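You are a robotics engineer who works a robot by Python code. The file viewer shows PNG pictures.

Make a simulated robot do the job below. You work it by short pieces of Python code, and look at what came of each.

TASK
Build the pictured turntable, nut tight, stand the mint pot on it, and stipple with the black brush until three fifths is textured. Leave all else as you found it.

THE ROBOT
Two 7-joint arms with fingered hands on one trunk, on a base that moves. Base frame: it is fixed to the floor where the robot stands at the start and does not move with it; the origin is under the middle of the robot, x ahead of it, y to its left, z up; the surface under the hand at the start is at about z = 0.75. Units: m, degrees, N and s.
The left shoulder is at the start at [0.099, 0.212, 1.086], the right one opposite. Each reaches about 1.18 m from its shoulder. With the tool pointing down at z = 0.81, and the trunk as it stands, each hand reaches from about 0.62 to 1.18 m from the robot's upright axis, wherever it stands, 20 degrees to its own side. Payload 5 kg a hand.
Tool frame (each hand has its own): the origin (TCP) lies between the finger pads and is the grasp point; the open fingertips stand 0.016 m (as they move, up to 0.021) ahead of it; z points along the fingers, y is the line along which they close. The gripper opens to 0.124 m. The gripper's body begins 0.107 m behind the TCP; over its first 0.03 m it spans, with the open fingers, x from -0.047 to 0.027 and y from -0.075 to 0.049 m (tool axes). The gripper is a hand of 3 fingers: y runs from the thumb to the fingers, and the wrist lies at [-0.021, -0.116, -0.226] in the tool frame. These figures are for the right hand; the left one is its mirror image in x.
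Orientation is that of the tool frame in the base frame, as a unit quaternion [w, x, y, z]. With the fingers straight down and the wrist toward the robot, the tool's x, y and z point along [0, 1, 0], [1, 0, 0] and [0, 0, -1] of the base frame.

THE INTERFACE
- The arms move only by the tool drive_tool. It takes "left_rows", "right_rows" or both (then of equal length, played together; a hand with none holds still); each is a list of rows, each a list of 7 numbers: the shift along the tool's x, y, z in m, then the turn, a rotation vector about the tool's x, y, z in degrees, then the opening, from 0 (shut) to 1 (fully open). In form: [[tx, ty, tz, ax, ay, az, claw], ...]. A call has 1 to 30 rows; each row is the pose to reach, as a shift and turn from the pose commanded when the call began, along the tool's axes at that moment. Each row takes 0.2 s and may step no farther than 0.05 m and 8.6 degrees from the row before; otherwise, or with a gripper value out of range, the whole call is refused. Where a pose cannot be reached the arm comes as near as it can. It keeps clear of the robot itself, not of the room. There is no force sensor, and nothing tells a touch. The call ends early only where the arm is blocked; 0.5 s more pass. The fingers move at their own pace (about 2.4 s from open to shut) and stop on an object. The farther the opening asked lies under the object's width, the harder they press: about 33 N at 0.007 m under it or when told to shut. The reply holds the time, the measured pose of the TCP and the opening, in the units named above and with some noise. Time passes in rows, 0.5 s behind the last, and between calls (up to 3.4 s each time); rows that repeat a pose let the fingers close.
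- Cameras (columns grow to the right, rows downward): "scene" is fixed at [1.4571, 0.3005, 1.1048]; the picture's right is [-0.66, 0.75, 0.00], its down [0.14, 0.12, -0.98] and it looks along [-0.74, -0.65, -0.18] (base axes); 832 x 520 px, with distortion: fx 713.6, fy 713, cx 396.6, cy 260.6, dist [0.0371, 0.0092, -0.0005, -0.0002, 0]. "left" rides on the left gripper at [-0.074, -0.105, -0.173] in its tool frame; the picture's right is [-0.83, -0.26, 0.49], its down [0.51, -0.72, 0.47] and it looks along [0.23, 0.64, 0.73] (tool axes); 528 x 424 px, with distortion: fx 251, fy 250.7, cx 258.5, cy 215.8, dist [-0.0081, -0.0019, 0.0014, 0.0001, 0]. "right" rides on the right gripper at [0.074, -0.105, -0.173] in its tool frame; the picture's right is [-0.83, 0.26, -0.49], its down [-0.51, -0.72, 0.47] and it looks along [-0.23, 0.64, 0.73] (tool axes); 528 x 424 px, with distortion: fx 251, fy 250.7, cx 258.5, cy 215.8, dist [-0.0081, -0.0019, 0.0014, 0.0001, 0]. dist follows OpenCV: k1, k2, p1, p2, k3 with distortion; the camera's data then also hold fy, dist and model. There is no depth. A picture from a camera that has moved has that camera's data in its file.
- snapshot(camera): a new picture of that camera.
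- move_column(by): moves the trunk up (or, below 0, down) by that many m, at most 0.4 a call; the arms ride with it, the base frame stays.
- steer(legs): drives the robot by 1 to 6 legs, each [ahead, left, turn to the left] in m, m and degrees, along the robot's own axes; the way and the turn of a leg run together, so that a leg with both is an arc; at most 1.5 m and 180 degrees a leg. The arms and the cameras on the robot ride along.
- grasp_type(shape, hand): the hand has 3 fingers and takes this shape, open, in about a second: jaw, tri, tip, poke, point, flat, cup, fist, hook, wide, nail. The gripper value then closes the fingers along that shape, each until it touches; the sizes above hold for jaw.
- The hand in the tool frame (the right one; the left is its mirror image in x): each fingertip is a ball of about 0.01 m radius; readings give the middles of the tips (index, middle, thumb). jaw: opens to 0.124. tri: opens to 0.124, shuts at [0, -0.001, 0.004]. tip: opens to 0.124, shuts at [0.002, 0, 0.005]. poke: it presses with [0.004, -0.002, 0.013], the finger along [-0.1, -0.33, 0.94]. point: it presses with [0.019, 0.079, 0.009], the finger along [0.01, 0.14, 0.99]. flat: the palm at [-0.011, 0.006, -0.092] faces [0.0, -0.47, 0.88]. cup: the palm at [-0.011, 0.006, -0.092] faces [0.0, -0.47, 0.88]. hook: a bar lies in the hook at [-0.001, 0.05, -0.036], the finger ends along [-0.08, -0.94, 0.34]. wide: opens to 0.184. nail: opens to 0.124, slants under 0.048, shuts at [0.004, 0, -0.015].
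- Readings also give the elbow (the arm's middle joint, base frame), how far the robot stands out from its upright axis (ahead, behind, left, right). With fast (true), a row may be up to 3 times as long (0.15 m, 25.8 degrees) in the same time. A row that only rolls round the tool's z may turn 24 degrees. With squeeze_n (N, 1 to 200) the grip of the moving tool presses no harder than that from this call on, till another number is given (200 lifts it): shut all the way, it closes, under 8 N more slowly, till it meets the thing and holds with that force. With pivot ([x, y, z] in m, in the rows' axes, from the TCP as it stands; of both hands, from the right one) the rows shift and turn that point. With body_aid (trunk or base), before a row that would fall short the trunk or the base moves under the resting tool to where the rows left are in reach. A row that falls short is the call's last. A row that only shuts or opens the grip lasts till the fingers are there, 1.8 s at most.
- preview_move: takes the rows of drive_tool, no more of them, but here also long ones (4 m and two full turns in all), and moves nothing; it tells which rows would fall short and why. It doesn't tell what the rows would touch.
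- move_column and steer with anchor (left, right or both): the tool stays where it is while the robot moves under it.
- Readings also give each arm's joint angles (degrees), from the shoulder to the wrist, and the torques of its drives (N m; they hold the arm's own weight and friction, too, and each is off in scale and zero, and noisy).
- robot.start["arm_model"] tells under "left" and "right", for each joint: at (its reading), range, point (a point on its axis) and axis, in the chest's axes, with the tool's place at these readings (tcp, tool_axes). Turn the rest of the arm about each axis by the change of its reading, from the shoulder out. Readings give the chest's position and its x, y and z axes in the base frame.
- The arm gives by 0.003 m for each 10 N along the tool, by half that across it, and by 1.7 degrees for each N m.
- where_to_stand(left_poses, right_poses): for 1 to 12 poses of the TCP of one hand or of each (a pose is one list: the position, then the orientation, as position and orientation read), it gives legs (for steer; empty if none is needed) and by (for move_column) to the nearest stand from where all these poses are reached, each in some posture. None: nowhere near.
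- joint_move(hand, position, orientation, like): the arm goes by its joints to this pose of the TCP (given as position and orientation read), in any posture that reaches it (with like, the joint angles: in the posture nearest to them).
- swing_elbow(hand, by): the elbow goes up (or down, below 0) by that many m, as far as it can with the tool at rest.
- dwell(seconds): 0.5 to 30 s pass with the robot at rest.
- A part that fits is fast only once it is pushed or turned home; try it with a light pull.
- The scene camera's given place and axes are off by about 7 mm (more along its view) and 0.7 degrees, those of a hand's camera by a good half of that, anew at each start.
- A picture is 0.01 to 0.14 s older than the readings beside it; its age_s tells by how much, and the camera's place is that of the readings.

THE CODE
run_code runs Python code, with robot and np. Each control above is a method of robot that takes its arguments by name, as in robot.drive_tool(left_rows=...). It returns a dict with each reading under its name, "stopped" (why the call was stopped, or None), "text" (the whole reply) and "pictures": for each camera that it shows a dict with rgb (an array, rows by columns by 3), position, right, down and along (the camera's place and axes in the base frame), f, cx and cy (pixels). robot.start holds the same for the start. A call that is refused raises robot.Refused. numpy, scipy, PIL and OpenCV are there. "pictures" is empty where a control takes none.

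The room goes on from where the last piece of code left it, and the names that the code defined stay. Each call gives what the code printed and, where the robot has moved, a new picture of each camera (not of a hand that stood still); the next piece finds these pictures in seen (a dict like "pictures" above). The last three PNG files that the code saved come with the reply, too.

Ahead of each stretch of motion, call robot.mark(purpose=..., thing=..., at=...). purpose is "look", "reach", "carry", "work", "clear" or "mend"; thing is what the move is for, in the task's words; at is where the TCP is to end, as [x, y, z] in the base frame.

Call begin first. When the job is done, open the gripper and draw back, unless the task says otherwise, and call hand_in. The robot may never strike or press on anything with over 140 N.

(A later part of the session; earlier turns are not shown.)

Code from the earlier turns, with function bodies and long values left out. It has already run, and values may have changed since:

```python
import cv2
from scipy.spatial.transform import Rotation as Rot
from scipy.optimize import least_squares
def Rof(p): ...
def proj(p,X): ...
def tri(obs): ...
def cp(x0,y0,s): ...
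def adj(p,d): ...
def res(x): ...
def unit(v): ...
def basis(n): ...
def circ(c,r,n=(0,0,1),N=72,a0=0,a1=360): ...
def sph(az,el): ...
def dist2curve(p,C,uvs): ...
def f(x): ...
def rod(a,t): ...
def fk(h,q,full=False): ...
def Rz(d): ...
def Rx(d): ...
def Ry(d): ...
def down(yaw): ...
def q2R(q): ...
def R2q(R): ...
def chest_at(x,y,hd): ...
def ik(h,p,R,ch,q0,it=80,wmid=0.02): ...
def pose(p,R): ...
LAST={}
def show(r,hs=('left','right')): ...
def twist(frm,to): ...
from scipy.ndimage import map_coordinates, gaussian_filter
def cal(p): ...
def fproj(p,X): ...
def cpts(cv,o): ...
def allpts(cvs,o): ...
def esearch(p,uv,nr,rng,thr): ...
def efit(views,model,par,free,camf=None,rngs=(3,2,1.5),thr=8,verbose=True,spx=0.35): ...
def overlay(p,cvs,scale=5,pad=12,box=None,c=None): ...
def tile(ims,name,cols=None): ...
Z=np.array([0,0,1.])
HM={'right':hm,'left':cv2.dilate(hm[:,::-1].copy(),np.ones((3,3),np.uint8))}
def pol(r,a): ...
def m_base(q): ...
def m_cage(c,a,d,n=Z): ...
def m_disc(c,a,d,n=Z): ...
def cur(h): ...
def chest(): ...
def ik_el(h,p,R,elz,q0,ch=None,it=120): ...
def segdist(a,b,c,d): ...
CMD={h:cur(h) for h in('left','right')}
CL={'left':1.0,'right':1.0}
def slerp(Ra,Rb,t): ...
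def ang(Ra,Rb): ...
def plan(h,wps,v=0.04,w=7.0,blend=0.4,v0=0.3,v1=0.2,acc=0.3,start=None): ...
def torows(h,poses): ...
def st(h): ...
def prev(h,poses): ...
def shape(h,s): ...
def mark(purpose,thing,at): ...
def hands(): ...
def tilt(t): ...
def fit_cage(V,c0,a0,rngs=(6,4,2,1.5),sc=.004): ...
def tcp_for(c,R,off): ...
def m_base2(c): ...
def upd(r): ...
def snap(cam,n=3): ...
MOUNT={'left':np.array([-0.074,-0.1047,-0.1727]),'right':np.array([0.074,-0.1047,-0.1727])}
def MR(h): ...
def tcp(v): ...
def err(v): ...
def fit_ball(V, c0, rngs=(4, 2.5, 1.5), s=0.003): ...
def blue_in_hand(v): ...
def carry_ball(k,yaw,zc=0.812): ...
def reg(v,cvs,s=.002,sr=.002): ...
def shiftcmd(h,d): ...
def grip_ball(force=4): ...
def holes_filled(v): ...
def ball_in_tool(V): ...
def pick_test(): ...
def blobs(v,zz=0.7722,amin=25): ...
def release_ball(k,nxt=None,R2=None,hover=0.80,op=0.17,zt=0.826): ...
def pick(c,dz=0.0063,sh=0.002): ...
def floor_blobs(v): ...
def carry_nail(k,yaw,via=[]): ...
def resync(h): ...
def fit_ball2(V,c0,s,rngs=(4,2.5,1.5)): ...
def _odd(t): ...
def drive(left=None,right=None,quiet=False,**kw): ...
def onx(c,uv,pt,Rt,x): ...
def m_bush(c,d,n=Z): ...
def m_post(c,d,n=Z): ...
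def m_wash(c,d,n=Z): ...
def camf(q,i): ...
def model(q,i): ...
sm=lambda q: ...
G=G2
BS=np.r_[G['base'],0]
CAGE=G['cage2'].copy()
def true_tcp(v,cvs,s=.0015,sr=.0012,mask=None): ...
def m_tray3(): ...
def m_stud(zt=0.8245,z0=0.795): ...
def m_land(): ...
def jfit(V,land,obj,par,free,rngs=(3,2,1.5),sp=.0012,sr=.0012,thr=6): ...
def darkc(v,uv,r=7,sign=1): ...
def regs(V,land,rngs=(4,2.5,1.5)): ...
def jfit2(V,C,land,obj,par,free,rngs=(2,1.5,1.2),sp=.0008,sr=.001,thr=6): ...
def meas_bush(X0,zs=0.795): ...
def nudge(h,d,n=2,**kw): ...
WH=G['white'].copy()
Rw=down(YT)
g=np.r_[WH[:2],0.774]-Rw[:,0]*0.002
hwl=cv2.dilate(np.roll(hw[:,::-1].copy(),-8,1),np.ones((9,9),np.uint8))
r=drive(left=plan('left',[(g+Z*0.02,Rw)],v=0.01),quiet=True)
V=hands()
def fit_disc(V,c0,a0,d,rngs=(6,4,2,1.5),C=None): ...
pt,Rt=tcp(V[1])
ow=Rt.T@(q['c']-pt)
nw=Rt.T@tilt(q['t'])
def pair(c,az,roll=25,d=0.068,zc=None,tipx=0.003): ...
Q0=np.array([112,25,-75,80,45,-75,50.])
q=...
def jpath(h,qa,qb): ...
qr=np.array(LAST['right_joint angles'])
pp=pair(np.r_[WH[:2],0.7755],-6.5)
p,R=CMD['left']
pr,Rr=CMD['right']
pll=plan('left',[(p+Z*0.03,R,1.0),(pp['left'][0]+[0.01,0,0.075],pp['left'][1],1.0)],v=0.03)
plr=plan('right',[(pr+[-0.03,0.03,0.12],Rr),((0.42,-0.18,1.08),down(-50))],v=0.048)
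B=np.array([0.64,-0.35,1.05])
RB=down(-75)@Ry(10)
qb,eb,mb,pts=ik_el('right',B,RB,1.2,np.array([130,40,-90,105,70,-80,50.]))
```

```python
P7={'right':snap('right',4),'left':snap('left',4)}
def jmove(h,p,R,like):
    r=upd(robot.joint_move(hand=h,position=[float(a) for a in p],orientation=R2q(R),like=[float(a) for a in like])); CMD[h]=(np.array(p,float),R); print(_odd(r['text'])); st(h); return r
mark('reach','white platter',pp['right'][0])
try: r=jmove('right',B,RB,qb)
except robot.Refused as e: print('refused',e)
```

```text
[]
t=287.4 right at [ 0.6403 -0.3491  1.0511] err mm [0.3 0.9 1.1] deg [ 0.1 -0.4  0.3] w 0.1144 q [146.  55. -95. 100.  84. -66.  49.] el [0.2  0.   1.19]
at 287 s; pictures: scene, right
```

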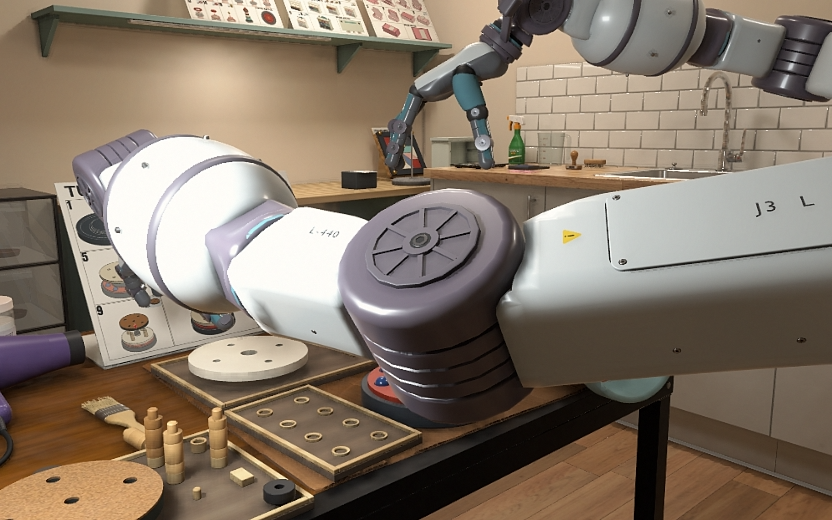

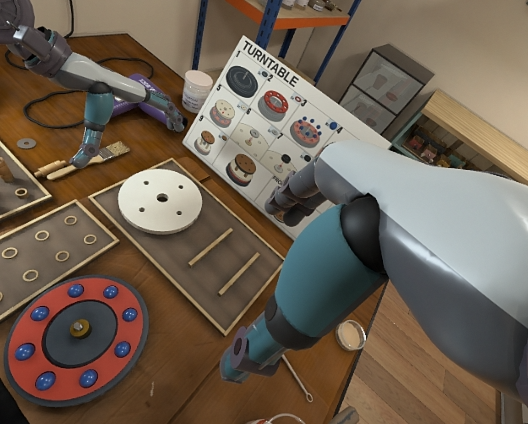

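```python
v=snap('right'); v['mask']=HM['right']; P7['left']['mask']=hwl; P7['right']['mask']=HM['right']
q=fit_disc([v,P7['left'],P7['right']],WH,-6.6,G['whited'],rngs=(5,3,2,1.5)); WH2=q['c'].copy(); WHA=q['a'][0]
shape('right','tip'); shape('left','tip')
pp=pair(np.r_[WH2[:2],0.7755],-6.5)
plr=plan('right',[(pp['right'][0]+[-0.02,0.02,0.13],pp['right'][1]),(pp['right'][0]+Z*0.035,pp['right'][1])],v=0.04,v1=0.15)
pll=plan('left',[(pp['left'][0]+Z*0.035,pp['left'][1])],v=0.02)
prev('right',plr)
r=drive(left=pll,right=plr); print(r['left_fingertips'],r['right_fingertips'])
V=hands()
```

```text
fit: [('right', 124, 126, 0.44), ('left', 114, 126, 0.18), ('right', 122, 126, 0.28)]
disc [ 0.8805 -0.4994  0.7863] [-5.8713] tilt deg [0.378  0.5797] [0.0001 0.0001 0.0002]
right tip 0.1143 [[0.0009, 0.0685, 0.0044], [-0.0133, -0.003, -0.0539], [0.0006, -0.0731, 0.002]]
left tip 0.1215 [[-0.0006, 0.0687, 0.0044], [0.013, -0.0016, -0.052], [-0.0015, -0.0736, 0.0027]]
every row is in reach
right fingertips at the last pose, as now bent (base frame): [[0.804, -0.56, 0.809], [0.774, -0.483, 0.859], [0.818, -0.419, 0.811]]
t=294.7 left at [ 0.9487 -0.5062  0.8133] err mm [-3.6  1.3  0.9] deg [ 0.3 -0.1 -0. ] w 0.1167 q [108.  16. -53.  45.  76. -60.   6.] el [1.11 0.03 0.96]
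t=294.7 right at [ 0.8093 -0.4912  0.8133] err mm [ 0.5 -0.   0.9] deg [-0.1 -0.2  0. ] w 0.1138 q [ 126.   33. -100.   78.   60.  -47.   87.] el [ 0.36 -0.1   1.08]
[[0.0001, 0.0671, 0.0038], [0.0135, -0.0041, -0.057], [0.0002, -0.0718, 0.0023]] [[0.0009, 0.0685, 0.0044], [-0.0125, -0.0038, -0.0568], [0.0006, -0.0731, 0.002]]
at 295 s; pictures: scene, right, left
```

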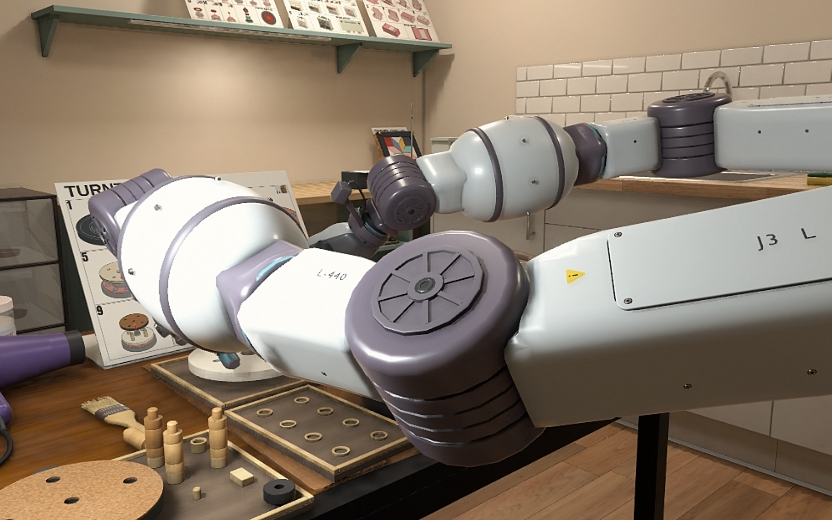

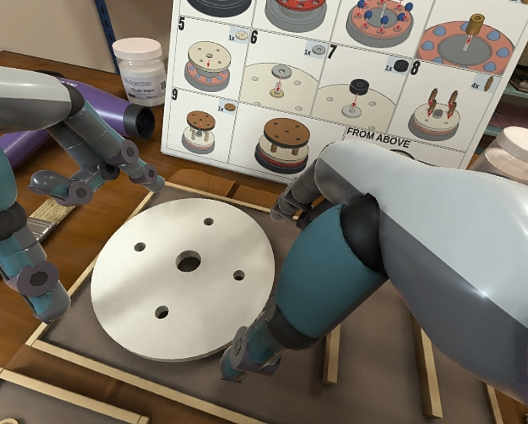

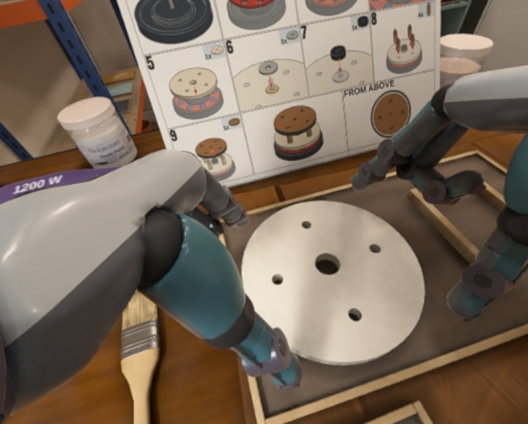

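```python
V[0]['mask']=HM['right']; V[1]['mask']=HM['left']
q=jfit(V,lambda i:[],lambda q,i:m_disc(np.r_[q['c'],0.7876],q['a'][0],G['whited']),dict(c=WH2[:2],a=[WHA]),dict(c=.003,a=1),rngs=(5,3,2,1.5))
WH2=np.r_[q['c'],0.7876]; WHA=q['a'][0]; print(WH2,WHA)
def tcp_from(v,c2):
    X,R=tcp(v); c=cal(v); Xc=(X-c['position'])@Rof(c); return c2['position']+Rof(c2)@Xc,Rof(c2)@Rof(c).T@R
def sync(V,C,gain=1.0):
    for v,c2 in zip(V,C):
        h=v['cam']; X,R=tcp_from(v,c2); e=X-CMD[h][0]; print(h,'true-cmd',(e*1000).round(1),np.degrees(Rot.from_matrix(R@CMD[h][1].T).as_rotvec()).round(2)); shiftcmd(h,e*gain)
sync(V,q['_cams'])
def pair(c,az,roll=25,d=0.068,ym=-0.001):
    u=pol(1,az); out={}
    for h,s in(('left',1),('right',-1)):
        R=down(az-90)@Ry(-s*roll); out[h]=(np.array(c)+s*d*u-R@np.array([0,ym,0.0035]),R)
    return out
pp=pair(np.r_[WH2[:2],0.7765],-6.5)
def both(pp,cl=None,**kw): return {h:plan(h,[(pp[h][0],pp[h][1],cl)],**kw) for h in pp}
r=drive(**both(pp,v=0.012,v1=0.2))
V=hands(); V[0]['mask']=HM['right']; V[1]['mask']=HM['left']
q=jfit(V,lambda i:m_disc(WH2,WHA,G['whited']),lambda q,i:[],{},{},rngs=(4,2.5,1.5)); sync(V,q['_cams'],0)
tile([overlay(v,m_disc(WH2,WHA,G['whited']),760,c=c,pad=40) for v,c in zip(V,q['_cams'])],'a.png')
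```

```text
fit: [('right', 108, 126, 0.13), ('left', 108, 126, 0.07)]
[ 0.8805 -0.5001  0.7876] -5.8630600360094185
right true-cmd [ 0.1 -2.   0.5] [-0.06 -0.16 -0.03]
left true-cmd [-1.6  0.  -0.8] [ 0.06 -0.07 -0.02]
t=298.5 left at [ 0.9499 -0.5074  0.7798] err mm [0.5 1.6 0.1] deg [ 0.3 -0.1 -0. ] w 0.1167 q [106.  15. -52.  43.  76. -58.   4.] el [1.1  0.04 0.95]
t=298.5 right at [ 0.8106 -0.4915  0.7788] err mm [-0.7  1.7 -0.9] deg [-0.1 -0.2  0. ] w 0.1138 q [ 124.   32. -101.   77.   57.  -45.   89.] el [ 0.37 -0.1   1.06]
fit: [('right', 109, 126, 0.2), ('left', 102, 126, 0.09)]
right true-cmd [-0.8  1.1 -1.2] [-0.17 -0.2  -0.03]
left true-cmd [ 0.9  0.1 -0.1] [ 0.16 -0.11 -0.01]
at 299 s; pictures: scene, right, left, a.png
```

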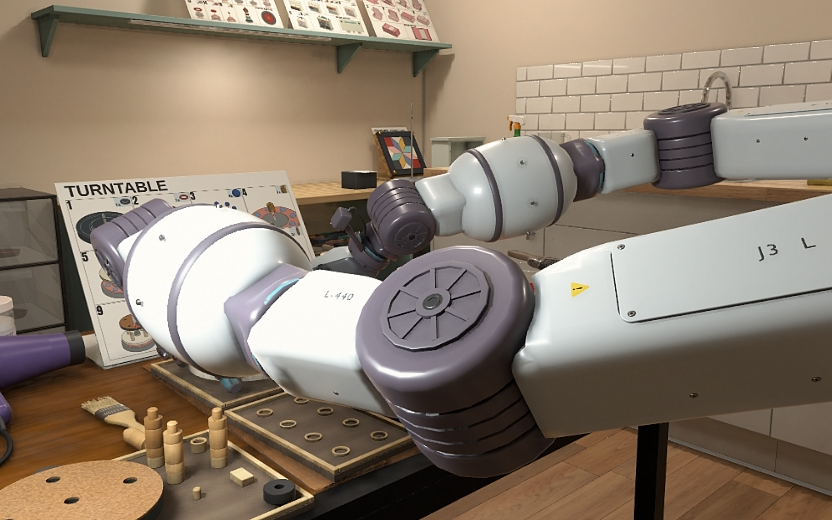

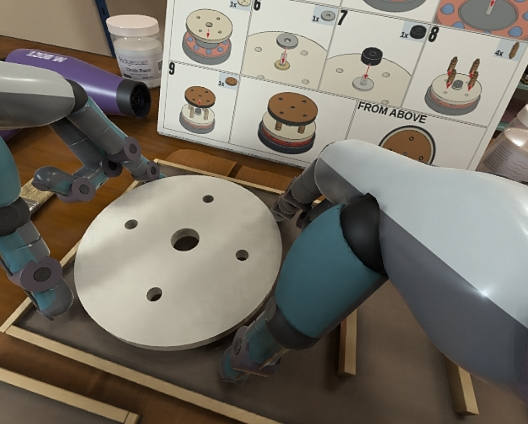

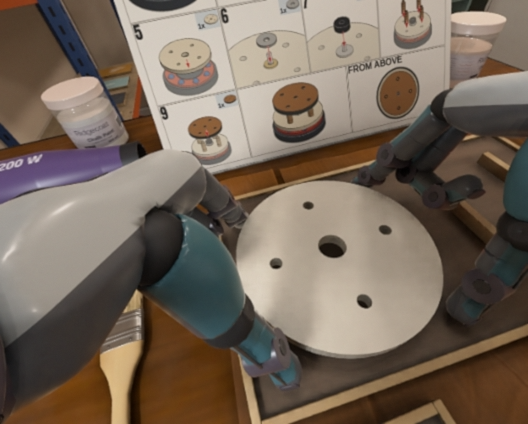

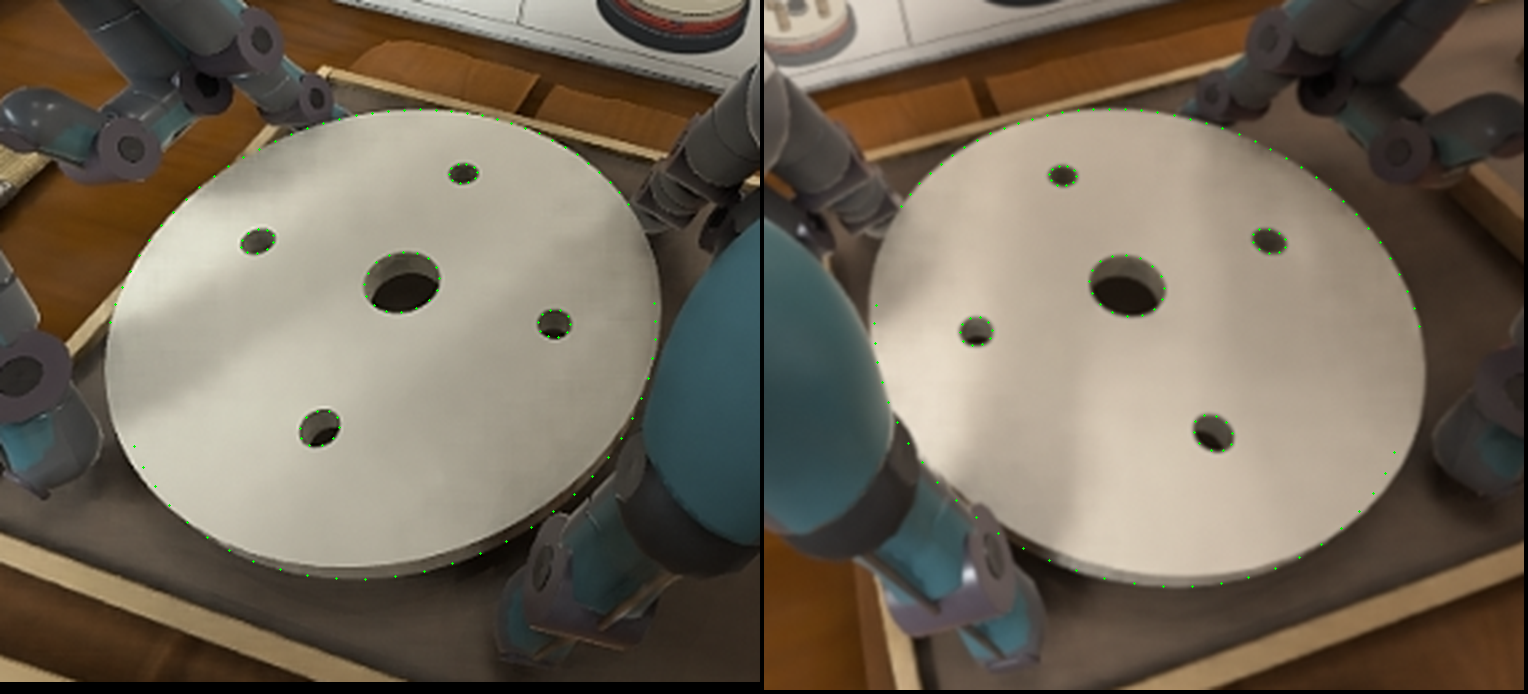

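```python
r=drive(**{h:[(pp[h][0],pp[h][1],0.6)] for h in pp},squeeze_n=10,quiet=True); print(r['left_fingertips'],r['right_fingertips'],r['left_width'],r['right_width'])
DD=0.0650
p2=pair(np.r_[WH2[:2],0.7765],-6.5,d=DD)
r=drive(**{h:[(p2[h][0],p2[h][1],0.6)]*2 for h in pp},quiet=True); print(r['left_fingertips'],r['right_fingertips'],r['left_width'],r['right_width'])
mark('carry','white platter',pair(np.r_[BS[:2],0.795],5,d=DD)['left'][0])
p2=pair(np.r_[WH2[:2],0.7915],-6.5,d=DD)
r=drive(**both(p2,v=0.006)); print(r['left_fingertips'],r['right_fingertips'],r['left_width'],r['right_width'])
V=hands(); V[0]['mask']=HM['right']; V[1]['mask']=HM['left']
q=fit_disc(V,WH2+Z*0.014,WHA,G['whited'],rngs=(8,5,3,1.5))
tile([overlay(v,m_disc(q['c'],q['a'][0],G['whited'],tilt(q['t'])),760,pad=40) for v in V],'a.png')
```

```text
[[0.0006, 0.0532, 0.0062], [0.0129, -0.0043, -0.0639], [0.0026, -0.0539, 0.005]] [[0.0016, 0.0532, 0.0061], [-0.0131, -0.0056, -0.0643], [-0.0015, -0.0532, 0.0045]] 0.0995 0.098
[[0.0013, 0.0469, 0.0053], [0.0134, -0.0032, -0.0708], [0.0022, -0.0495, 0.0045]] [[-0.0011, 0.0475, 0.0045], [-0.0119, -0.0032, -0.0718], [-0.0034, -0.0476, 0.0041]] 0.0786 0.0782
t=304.8 left at [ 0.95   -0.5078  0.794 ] err mm [ 3.6  0.8 -0.7] deg [ 0.3 -0.   0.4] w 0.0581 q [107.  15. -52.  43.  76. -59.   5.] el [1.1  0.04 0.96]
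t=304.8 right at [ 0.8126 -0.493   0.7935] err mm [-1.7  0.6 -1.2] deg [-0.1 -0.3 -0.1] w 0.0662 q [ 124.   32. -100.   77.   58.  -46.   88.] el [ 0.36 -0.09  1.07]
[[0.0004, 0.0381, 0.0046], [0.0125, -0.0041, -0.064], [0.0015, -0.0404, 0.0032]] [[-0.0019, 0.0438, 0.0046], [-0.0125, -0.0035, -0.0665], [-0.002, -0.0422, 0.0036]] 0.0581 0.0662
fit: [('right', 22, 126, 0.37), ('left', 9, 126, 1.27)]
disc [ 0.8842 -0.5032  0.7999] [-4.8883] tilt deg [-1.0167 -1.0524] [0.0003 0.0003 0.0007]
at 305 s; pictures: scene, right, left, a.png
```

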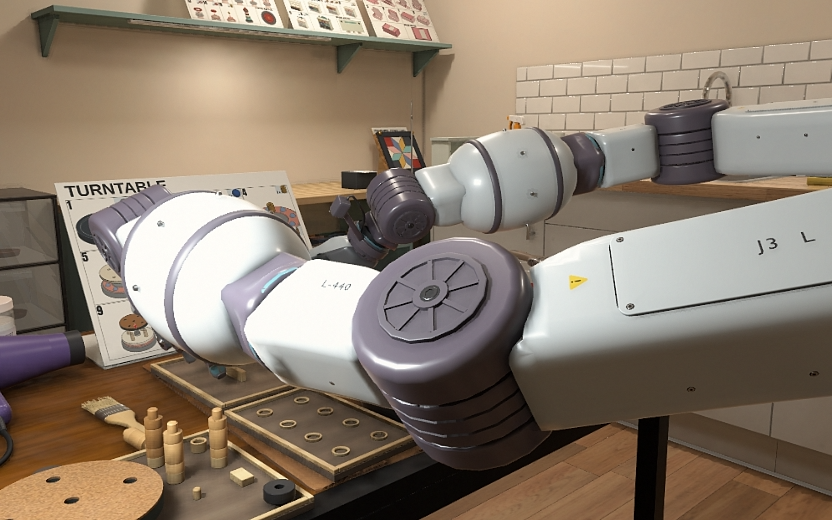

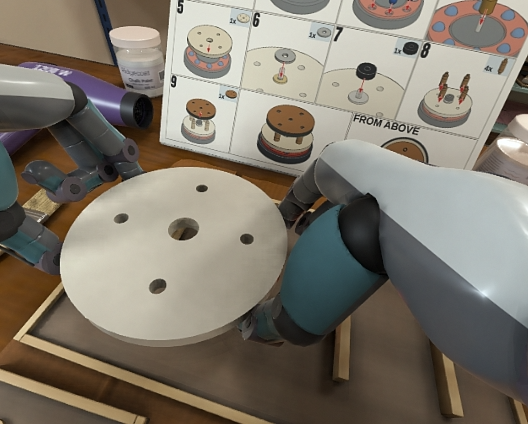

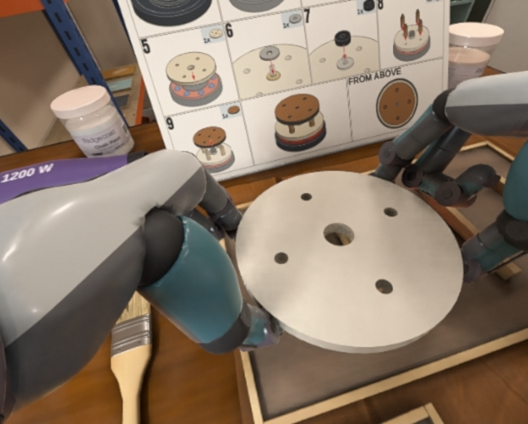

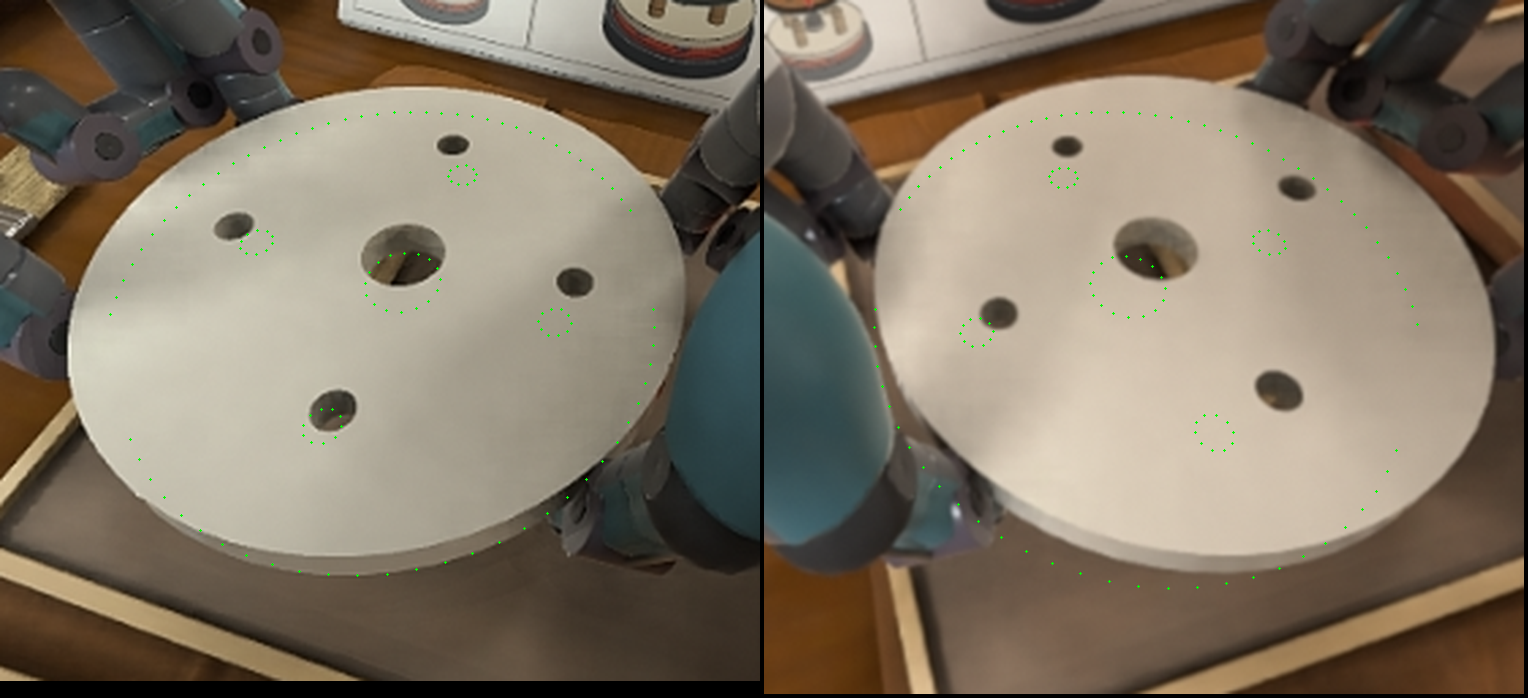

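```python
def find_holes(v,amin=12,amax=900):
    g=v['rgb'].astype(float).mean(2); g=gaussian_filter(g,0.6); bg=cv2.morphologyEx(g,cv2.MORPH_CLOSE,cv2.getStructuringElement(cv2.MORPH_ELLIPSE,(45,45)))
    m=((g<0.72*bg)&(bg>110)).astype(np.uint8); n,lab,stt,cen=cv2.connectedComponentsWithStats(m)
    return np.array([cen[i] for i in range(1,n) if amin<stt[i,4]<amax and stt[i,4]>0.55*stt[i,2]*stt[i,3] and stt[i,2]<50 and stt[i,3]<50])
def disc_from_holes(V,c0,a0,gate=32,C=None):
    C=C or [cal(v) for v in V]; Hs=[find_holes(v) for v in V]
    def pts(x):
        e1,e2,n=basis(tilt(x[4:6])); return np.array([x[:3]]+[x[:3]+0.05*(e1*np.cos(np.radians(x[3]+90*k))+e2*np.sin(np.radians(x[3]+90*k))) for k in range(4)])
    x=np.r_[c0,a0,0,0]; x0=x.copy()
    for gt in (gate,8,3):
        M=[]
        for c,Hh in zip(C,Hs):
            U=fproj(c,pts(x)); Dm=np.linalg.norm(U[:,None]-Hh[None],axis=2); M.append([(k,Hh[Dm[k].argmin()]) for k in range(5) if Dm[k].min()<gt])
        f=lambda x:np.r_[np.concatenate([fproj(c,pts(x))[k]-uv for c,m in zip(C,M) for k,uv in m]),(x-x0)*[20,20,20,.02,2,2]]
        s=least_squares(f,x,x_scale=[.001]*3+[1,.01,.01],loss='soft_l1'); x=s.x
    print('holes',[len(m) for m in M],x[:3],round(x[3],1),np.degrees(x[4:]).round(1),np.abs(s.fun).max().round(1)); return x
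def meas_disc(V,c0,a0,d,land=None,C=None):
    x=disc_from_holes(V,c0,a0,C=C); C=C or [cal(v) for v in V]
    q=jfit2(V,C,land or (lambda i:[]),lambda q,i:m_disc(q['c'],q['a'][0],d,tilt(q['t'])),dict(c=x[:3],a=[x[3]],t=x[4:]),dict(c=.003,a=1,t=.03),rngs=(3,2,1.5))
    print('disc',q['c'],q['a'].round(1),'tilt',np.degrees(q['t']).round(1)); return q
q=meas_disc(V,WH2+Z*0.03,WHA,G['whited'])
for h in ('left','right'):
    p,R=CMD[h]; tips=np.array(LAST[h+'_fingertips'])[[0,2]]@R.T+p; print(h,np.linalg.norm((tips-q['c'])[:,:2],axis=1),tips[:,2]-q['c'][2]+0.012)
tile([overlay(v,m_disc(q['c'],q['a'][0],G['whited'],tilt(q['t'])),760,pad=40,c=c) for v,c in zip(V,q['_cams'])],'a.png')
```

```text
holes [5, 5] [ 0.8797 -0.4997  0.8206] 1.3 [-0.5 -3.6] 1.1
fit: [('right', 107, 126, 0.18), ('left', 104, 126, 0.11)]
disc [ 0.8797 -0.4993  0.8215] [1.3] tilt [-0.4 -3.7]
left [0.0768 0.0777] [-0.0192 -0.0184]
right [0.0796 0.0774] [-0.0198 -0.019 ]
at 305 s; pictures: a.png
```

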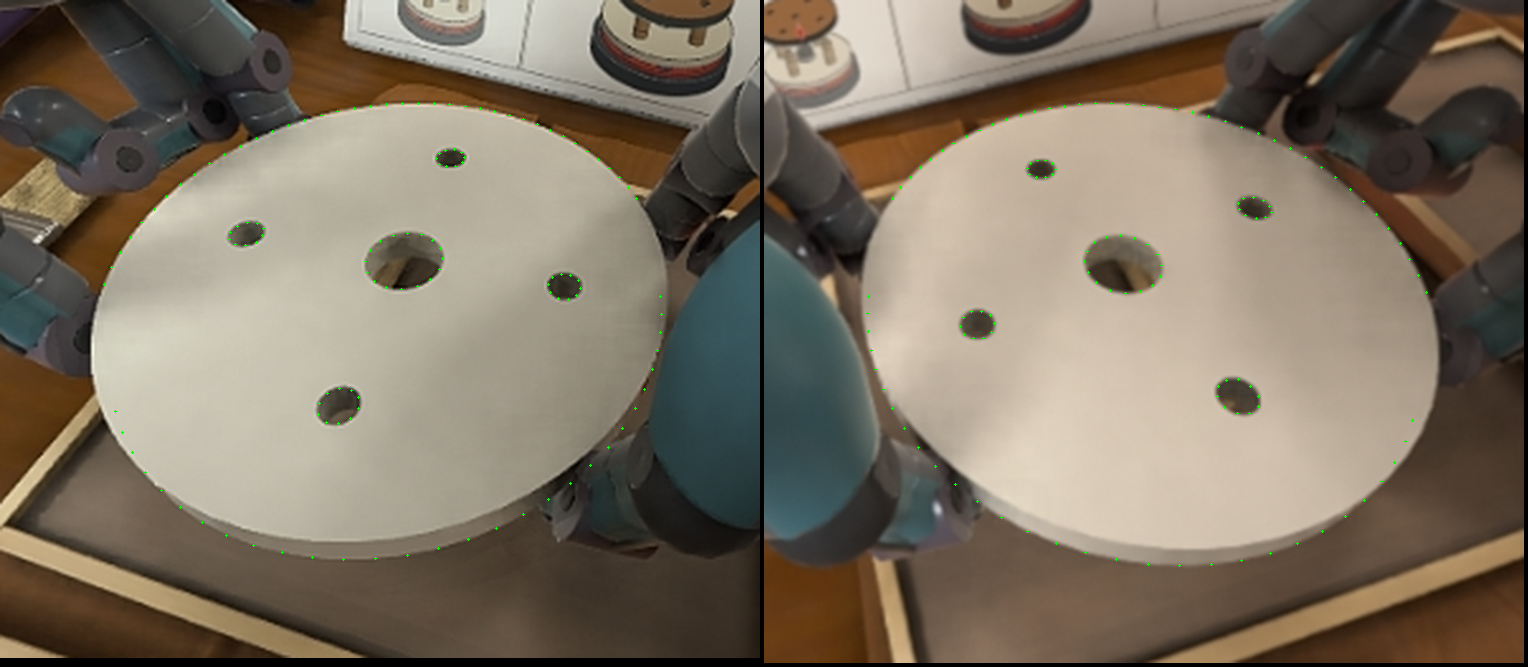

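```python
BODY={}
def attach(c,n=Z):
    n=unit(n); ax=np.cross(Z,n); Rb=Rot.from_rotvec(unit(ax)*np.arccos(n[2])).as_matrix() if np.linalg.norm(ax)>1e-9 else np.eye(3)
    BODY['pose']=(np.array(c,float),Rb); BODY['rel']={h:(Rb.T@(CMD[h][0]-c),Rb.T@CMD[h][1]) for h in CMD}
def body_rows(wps,**kw):
    ps=plan('left',wps,start=(BODY['pose'][0],BODY['pose'][1],0),**kw)
    return {h:[(p+R@BODY['rel'][h][0],R@BODY['rel'][h][1],CL[h]) for p,R,_ in ps] for h in CMD},ps[-1]
def body_move(wps,quiet=False,check=False,**kw):
    rows,last=body_rows(wps,**kw)
    if check:
        k=max(1,int(np.ceil(len(rows['left'])/28))); t=robot.preview_move(**{h+'_rows':torows(h,rows[h][::-1][::k][::-1]) for h in rows})['text']; print(t.split('\n')[0]); assert 'every row' in t,t
    r=drive(**rows,quiet=quiet); BODY['pose']=last[:2]; return r
attach(q['c'],tilt(q['t']))
c0=q['c']
r=body_move([(c0+[-0.003,0.01,0.055],np.eye(3)),(np.r_[BS[:2],0.878],Rz(20)),(np.r_[BS[:2],0.846],Rz(20))],check=True,v=0.022,w=4,v0=0.2,acc=0.2,v1=0.15); print(r['left_fingertips'],r['right_fingertips'])
V=hands(); V[0]['mask']=HM['right']; V[1]['mask']=HM['left']
q=meas_disc(V,np.r_[BS[:2],0.846],21.3,G['whited'])
tile([overlay(v,m_disc(q['c'],q['a'][0],G['whited'],tilt(q['t']))+m_stud(),760,pad=40,c=c) for v,c in zip(V,q['_cams'])],'a.png')
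```

```text
every row is in reach
t=309.2 left at [ 0.8571 -0.2337  0.8206] err mm [2.1 1.2 1.3] deg [ 0.2 -0.2  0. ] w 0.0597 q [ 90.  40. -56. 117.  40. -72.  74.] el [1.25 0.2  0.87]
t=309.2 right at [ 0.7243 -0.2648  0.8173] err mm [-1.4  1.1 -2. ] deg [0.  0.1 0. ] w 0.072 q [ 127.   58. -102.  117.   52.  -43.   84.] el [0.18 0.   1.09]
[[0.0002, 0.0389, 0.0066], [0.0132, -0.004, -0.0592], [0.0024, -0.0411, 0.0037]] [[0.0002, 0.0476, 0.0041], [-0.0129, -0.0048, -0.0586], [-0.0032, -0.0455, 0.0043]]
holes [5, 5] [ 0.7874 -0.2465  0.8454] 19.7 [-1.1 -0.4] 0.3
fit: [('right', 103, 126, 0.2), ('left', 103, 126, 0.07)]
disc [ 0.7872 -0.2465  0.8458] [19.7] tilt [-1.  -0.3]
at 309 s; pictures: scene, right, left, a.png
```

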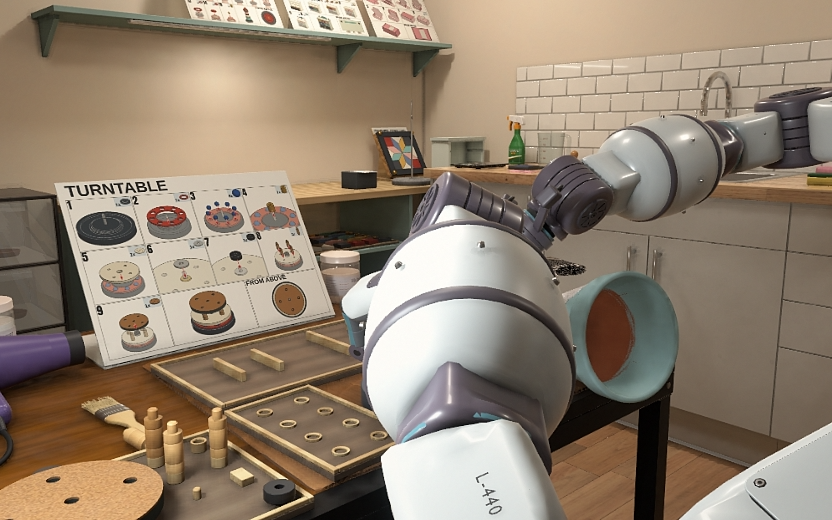

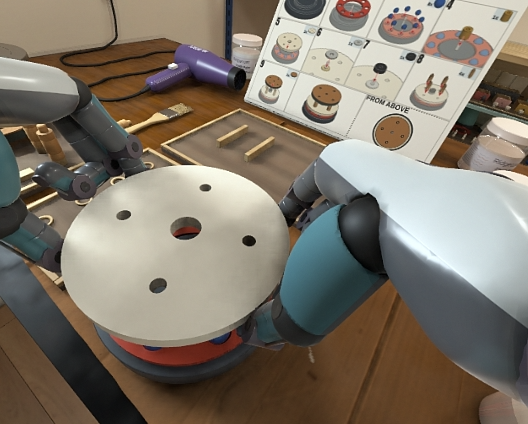

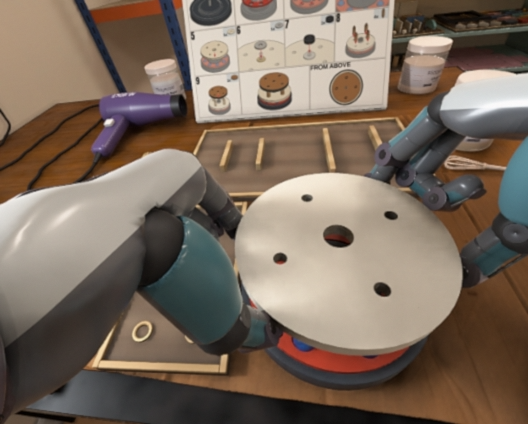

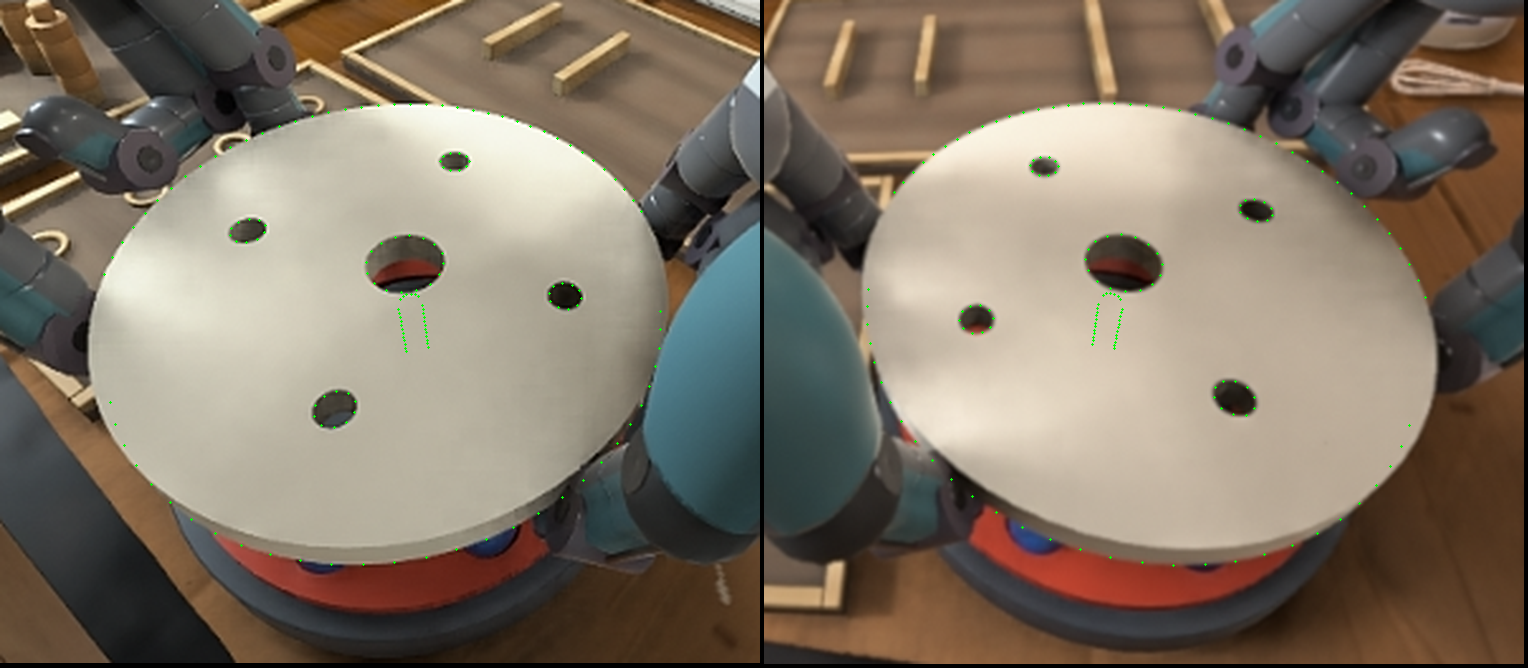

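```python
attach(q['c'],tilt(q['t']))
r=body_move([(np.r_[BS[:2],0.8285],np.eye(3))],v=0.007,w=2)
def m_land2(): return [('c',CAGE,Z,0.080,(-35,35),20),('c',BS+Z*0.7785,Z,0.0874,(-45,45),24),('c',BS+Z*0.7549,Z,0.0874,(-40,40),20)]
def m_studtop(z0=0.819): return [('c',BS+Z*0.8245,Z,0.0033,'all',12),('l',BS+Z*z0,BS+Z*0.823,0.0039,3)]
def meas_plat(c0,a0,z0=0.819):
    V=hands(); V[0]['mask']=HM['right']; V[1]['mask']=HM['left']
    q0=regs(V,lambda i:m_land2(),rngs=(3,2)); 
    q=meas_disc(V,c0,a0,G['whited'],land=lambda i:m_land2()+m_studtop(z0),C=q0['_cams']); n=tilt(q['t']); print('hole bottom - axis',((q['c']-n*0.012-BS)*1000).round(1))
    tile([overlay(v,m_disc(q['c'],q['a'][0],G['whited'],n)[2:3]+m_studtop(z0),12,pad=10,c=c) for v,c in zip(V,q['_cams'])]+[overlay(v,m_disc(q['c'],q['a'][0],G['whited'],n)+m_land2(),600,pad=30,c=c) for v,c in zip(V,q['_cams'])],'a.png',2)
    for h in ('left','right'):
        p,R=CMD[h]; tips=np.array(LAST[h+'_fingertips'])[[0,2]]@R.T+p; print(h,'tip r',np.linalg.norm((tips-BS)[:,:2],axis=1),'z',tips[:,2],LAST[h+'_width'])
    return q
q=meas_plat(np.r_[BS[:2],0.8285],19.7)
```

```text
t=310.7 left at [ 0.858  -0.2329  0.8049] err mm [2.1 2.9 4.1] deg [ 0.3  0.1 -0.3] w 0.0597 q [ 89.  40. -57. 116.  39. -69.  74.] el [1.26 0.2  0.87]
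t=310.7 right at [ 0.7249 -0.2654  0.8047] err mm [-1.8  1.4  1.5] deg [-0.1 -0.3  0.3] w 0.072 q [ 128.   57. -104.  116.   50.  -42.   84.] el [ 0.19 -0.    1.09]
fit: [('right', 29, 64, 0.25), ('left', 30, 64, 0.09)]
holes [5, 5] [ 0.7896 -0.246   0.8324] 19.9 [-0.  -0.4] 0.8
fit: [('right', 145, 208, 0.16), ('left', 150, 208, 0.1)]
disc [ 0.7893 -0.2467  0.8315] [19.8] tilt [ 0.1 -0.1]
hole bottom - axis [  0.7   0.6 819.5]
left tip r [0.0787 0.0765] z [0.7974 0.7949] 0.0597
right tip r [0.0818 0.0759] z [0.8027 0.7959] 0.072
at 311 s; pictures: scene, right, left, a.png
```

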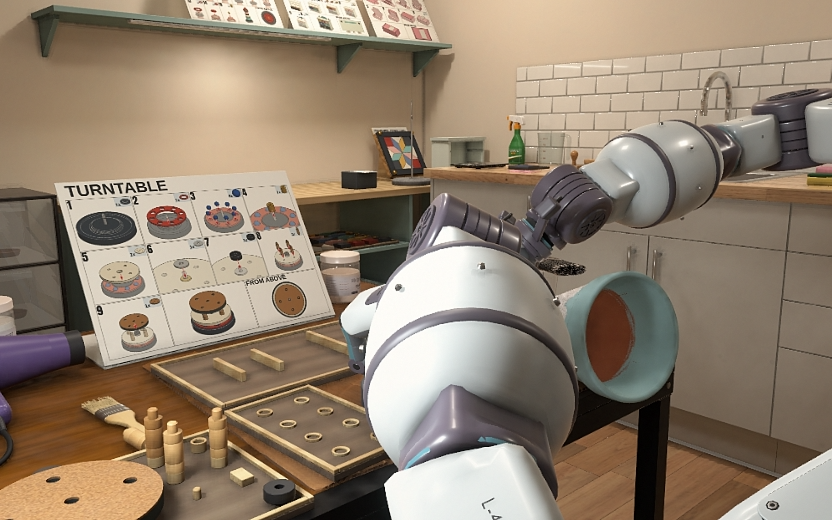

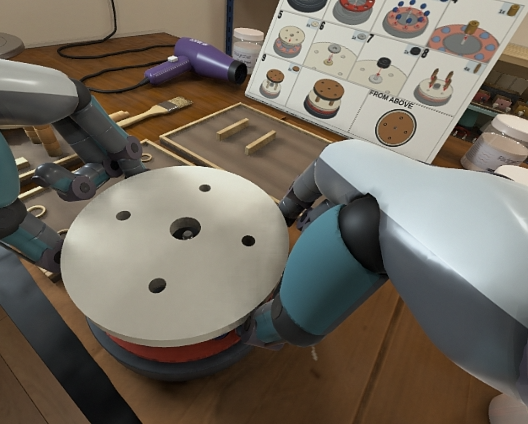

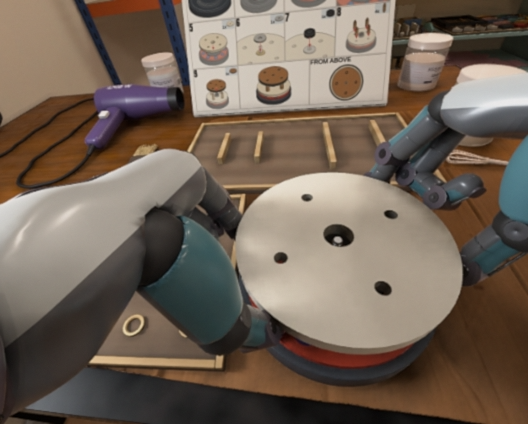

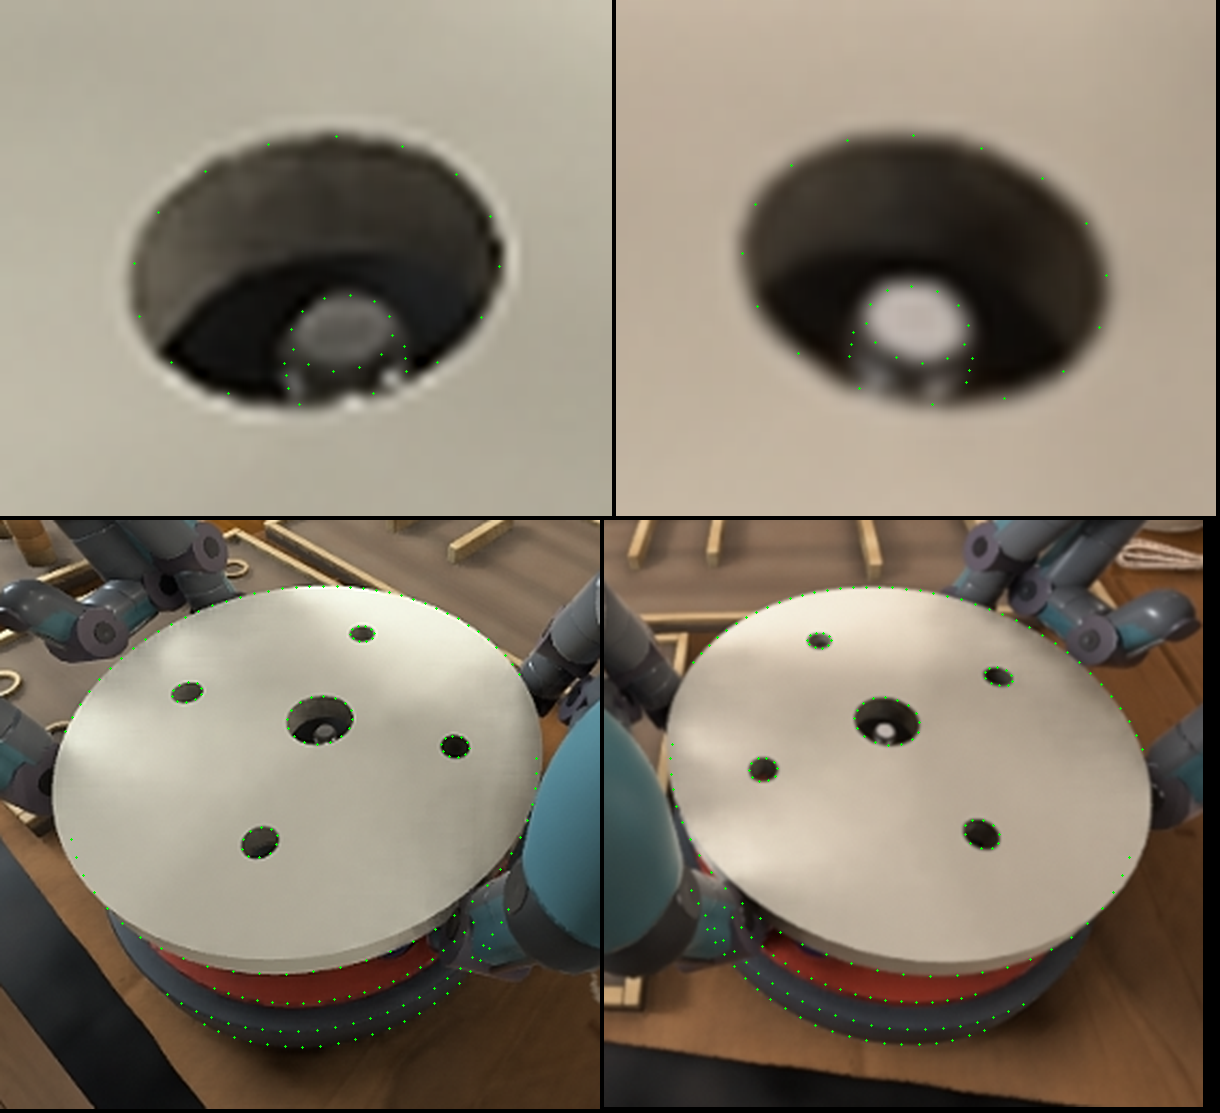

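```python
rows={h:[(CMD[h][0]+np.array([-0.0005,-0.0005,0.002])*min(1,(i+1)/2),CMD[h][1],c) for i,c in enumerate([0.6,0.61,0.63,0.65,0.67])] for h in CMD}
r=drive(**rows,squeeze_n=4); print(r['left_fingertips'],r['right_fingertips'])
q=meas_plat(np.r_[BS[:2],0.824],19.7,z0=0.815)
```

```text
t=313.0 left at [ 0.8576 -0.2359  0.8044] err mm [2.2 0.4 1.6] deg [-0.  -0.1 -0.2] w 0.0746 q [ 89.  40. -57. 116.  39. -69.  74.] el [1.26 0.2  0.87]
t=313.0 right at [ 0.725  -0.266   0.8036] err mm [-1.2  1.3 -1.6] deg [-0.1 -0.1 -0.1] w 0.087 q [ 127.   57. -103.  117.   50.  -42.   85.] el [ 0.18 -0.    1.08]
[[0.0008, 0.0477, 0.0051], [0.0127, -0.0037, -0.0625], [0.0002, -0.0488, 0.0034]] [[-0.0002, 0.0513, 0.0045], [-0.0134, -0.0038, -0.0609], [-0.0006, -0.0497, 0.0037]]
fit: [('right', 31, 64, 0.72), ('left', 30, 64, 0.2)]
holes [5, 5] [ 0.7899 -0.2479  0.8288] 15.2 [-1.4 -0.3] 0.8
fit: [('right', 150, 208, 0.22), ('left', 148, 208, 0.11)]
disc [ 0.7899 -0.2478  0.8288] [15.2] tilt [-1.3 -0.2]
hole bottom - axis [  1.5  -0.5 816.8]
left tip r [0.0846 0.0792] z [0.8011 0.7964] 0.0746
right tip r [0.0851 0.0784] z [0.8044 0.7982] 0.087
at 313 s; pictures: scene, right, left, a.png
```

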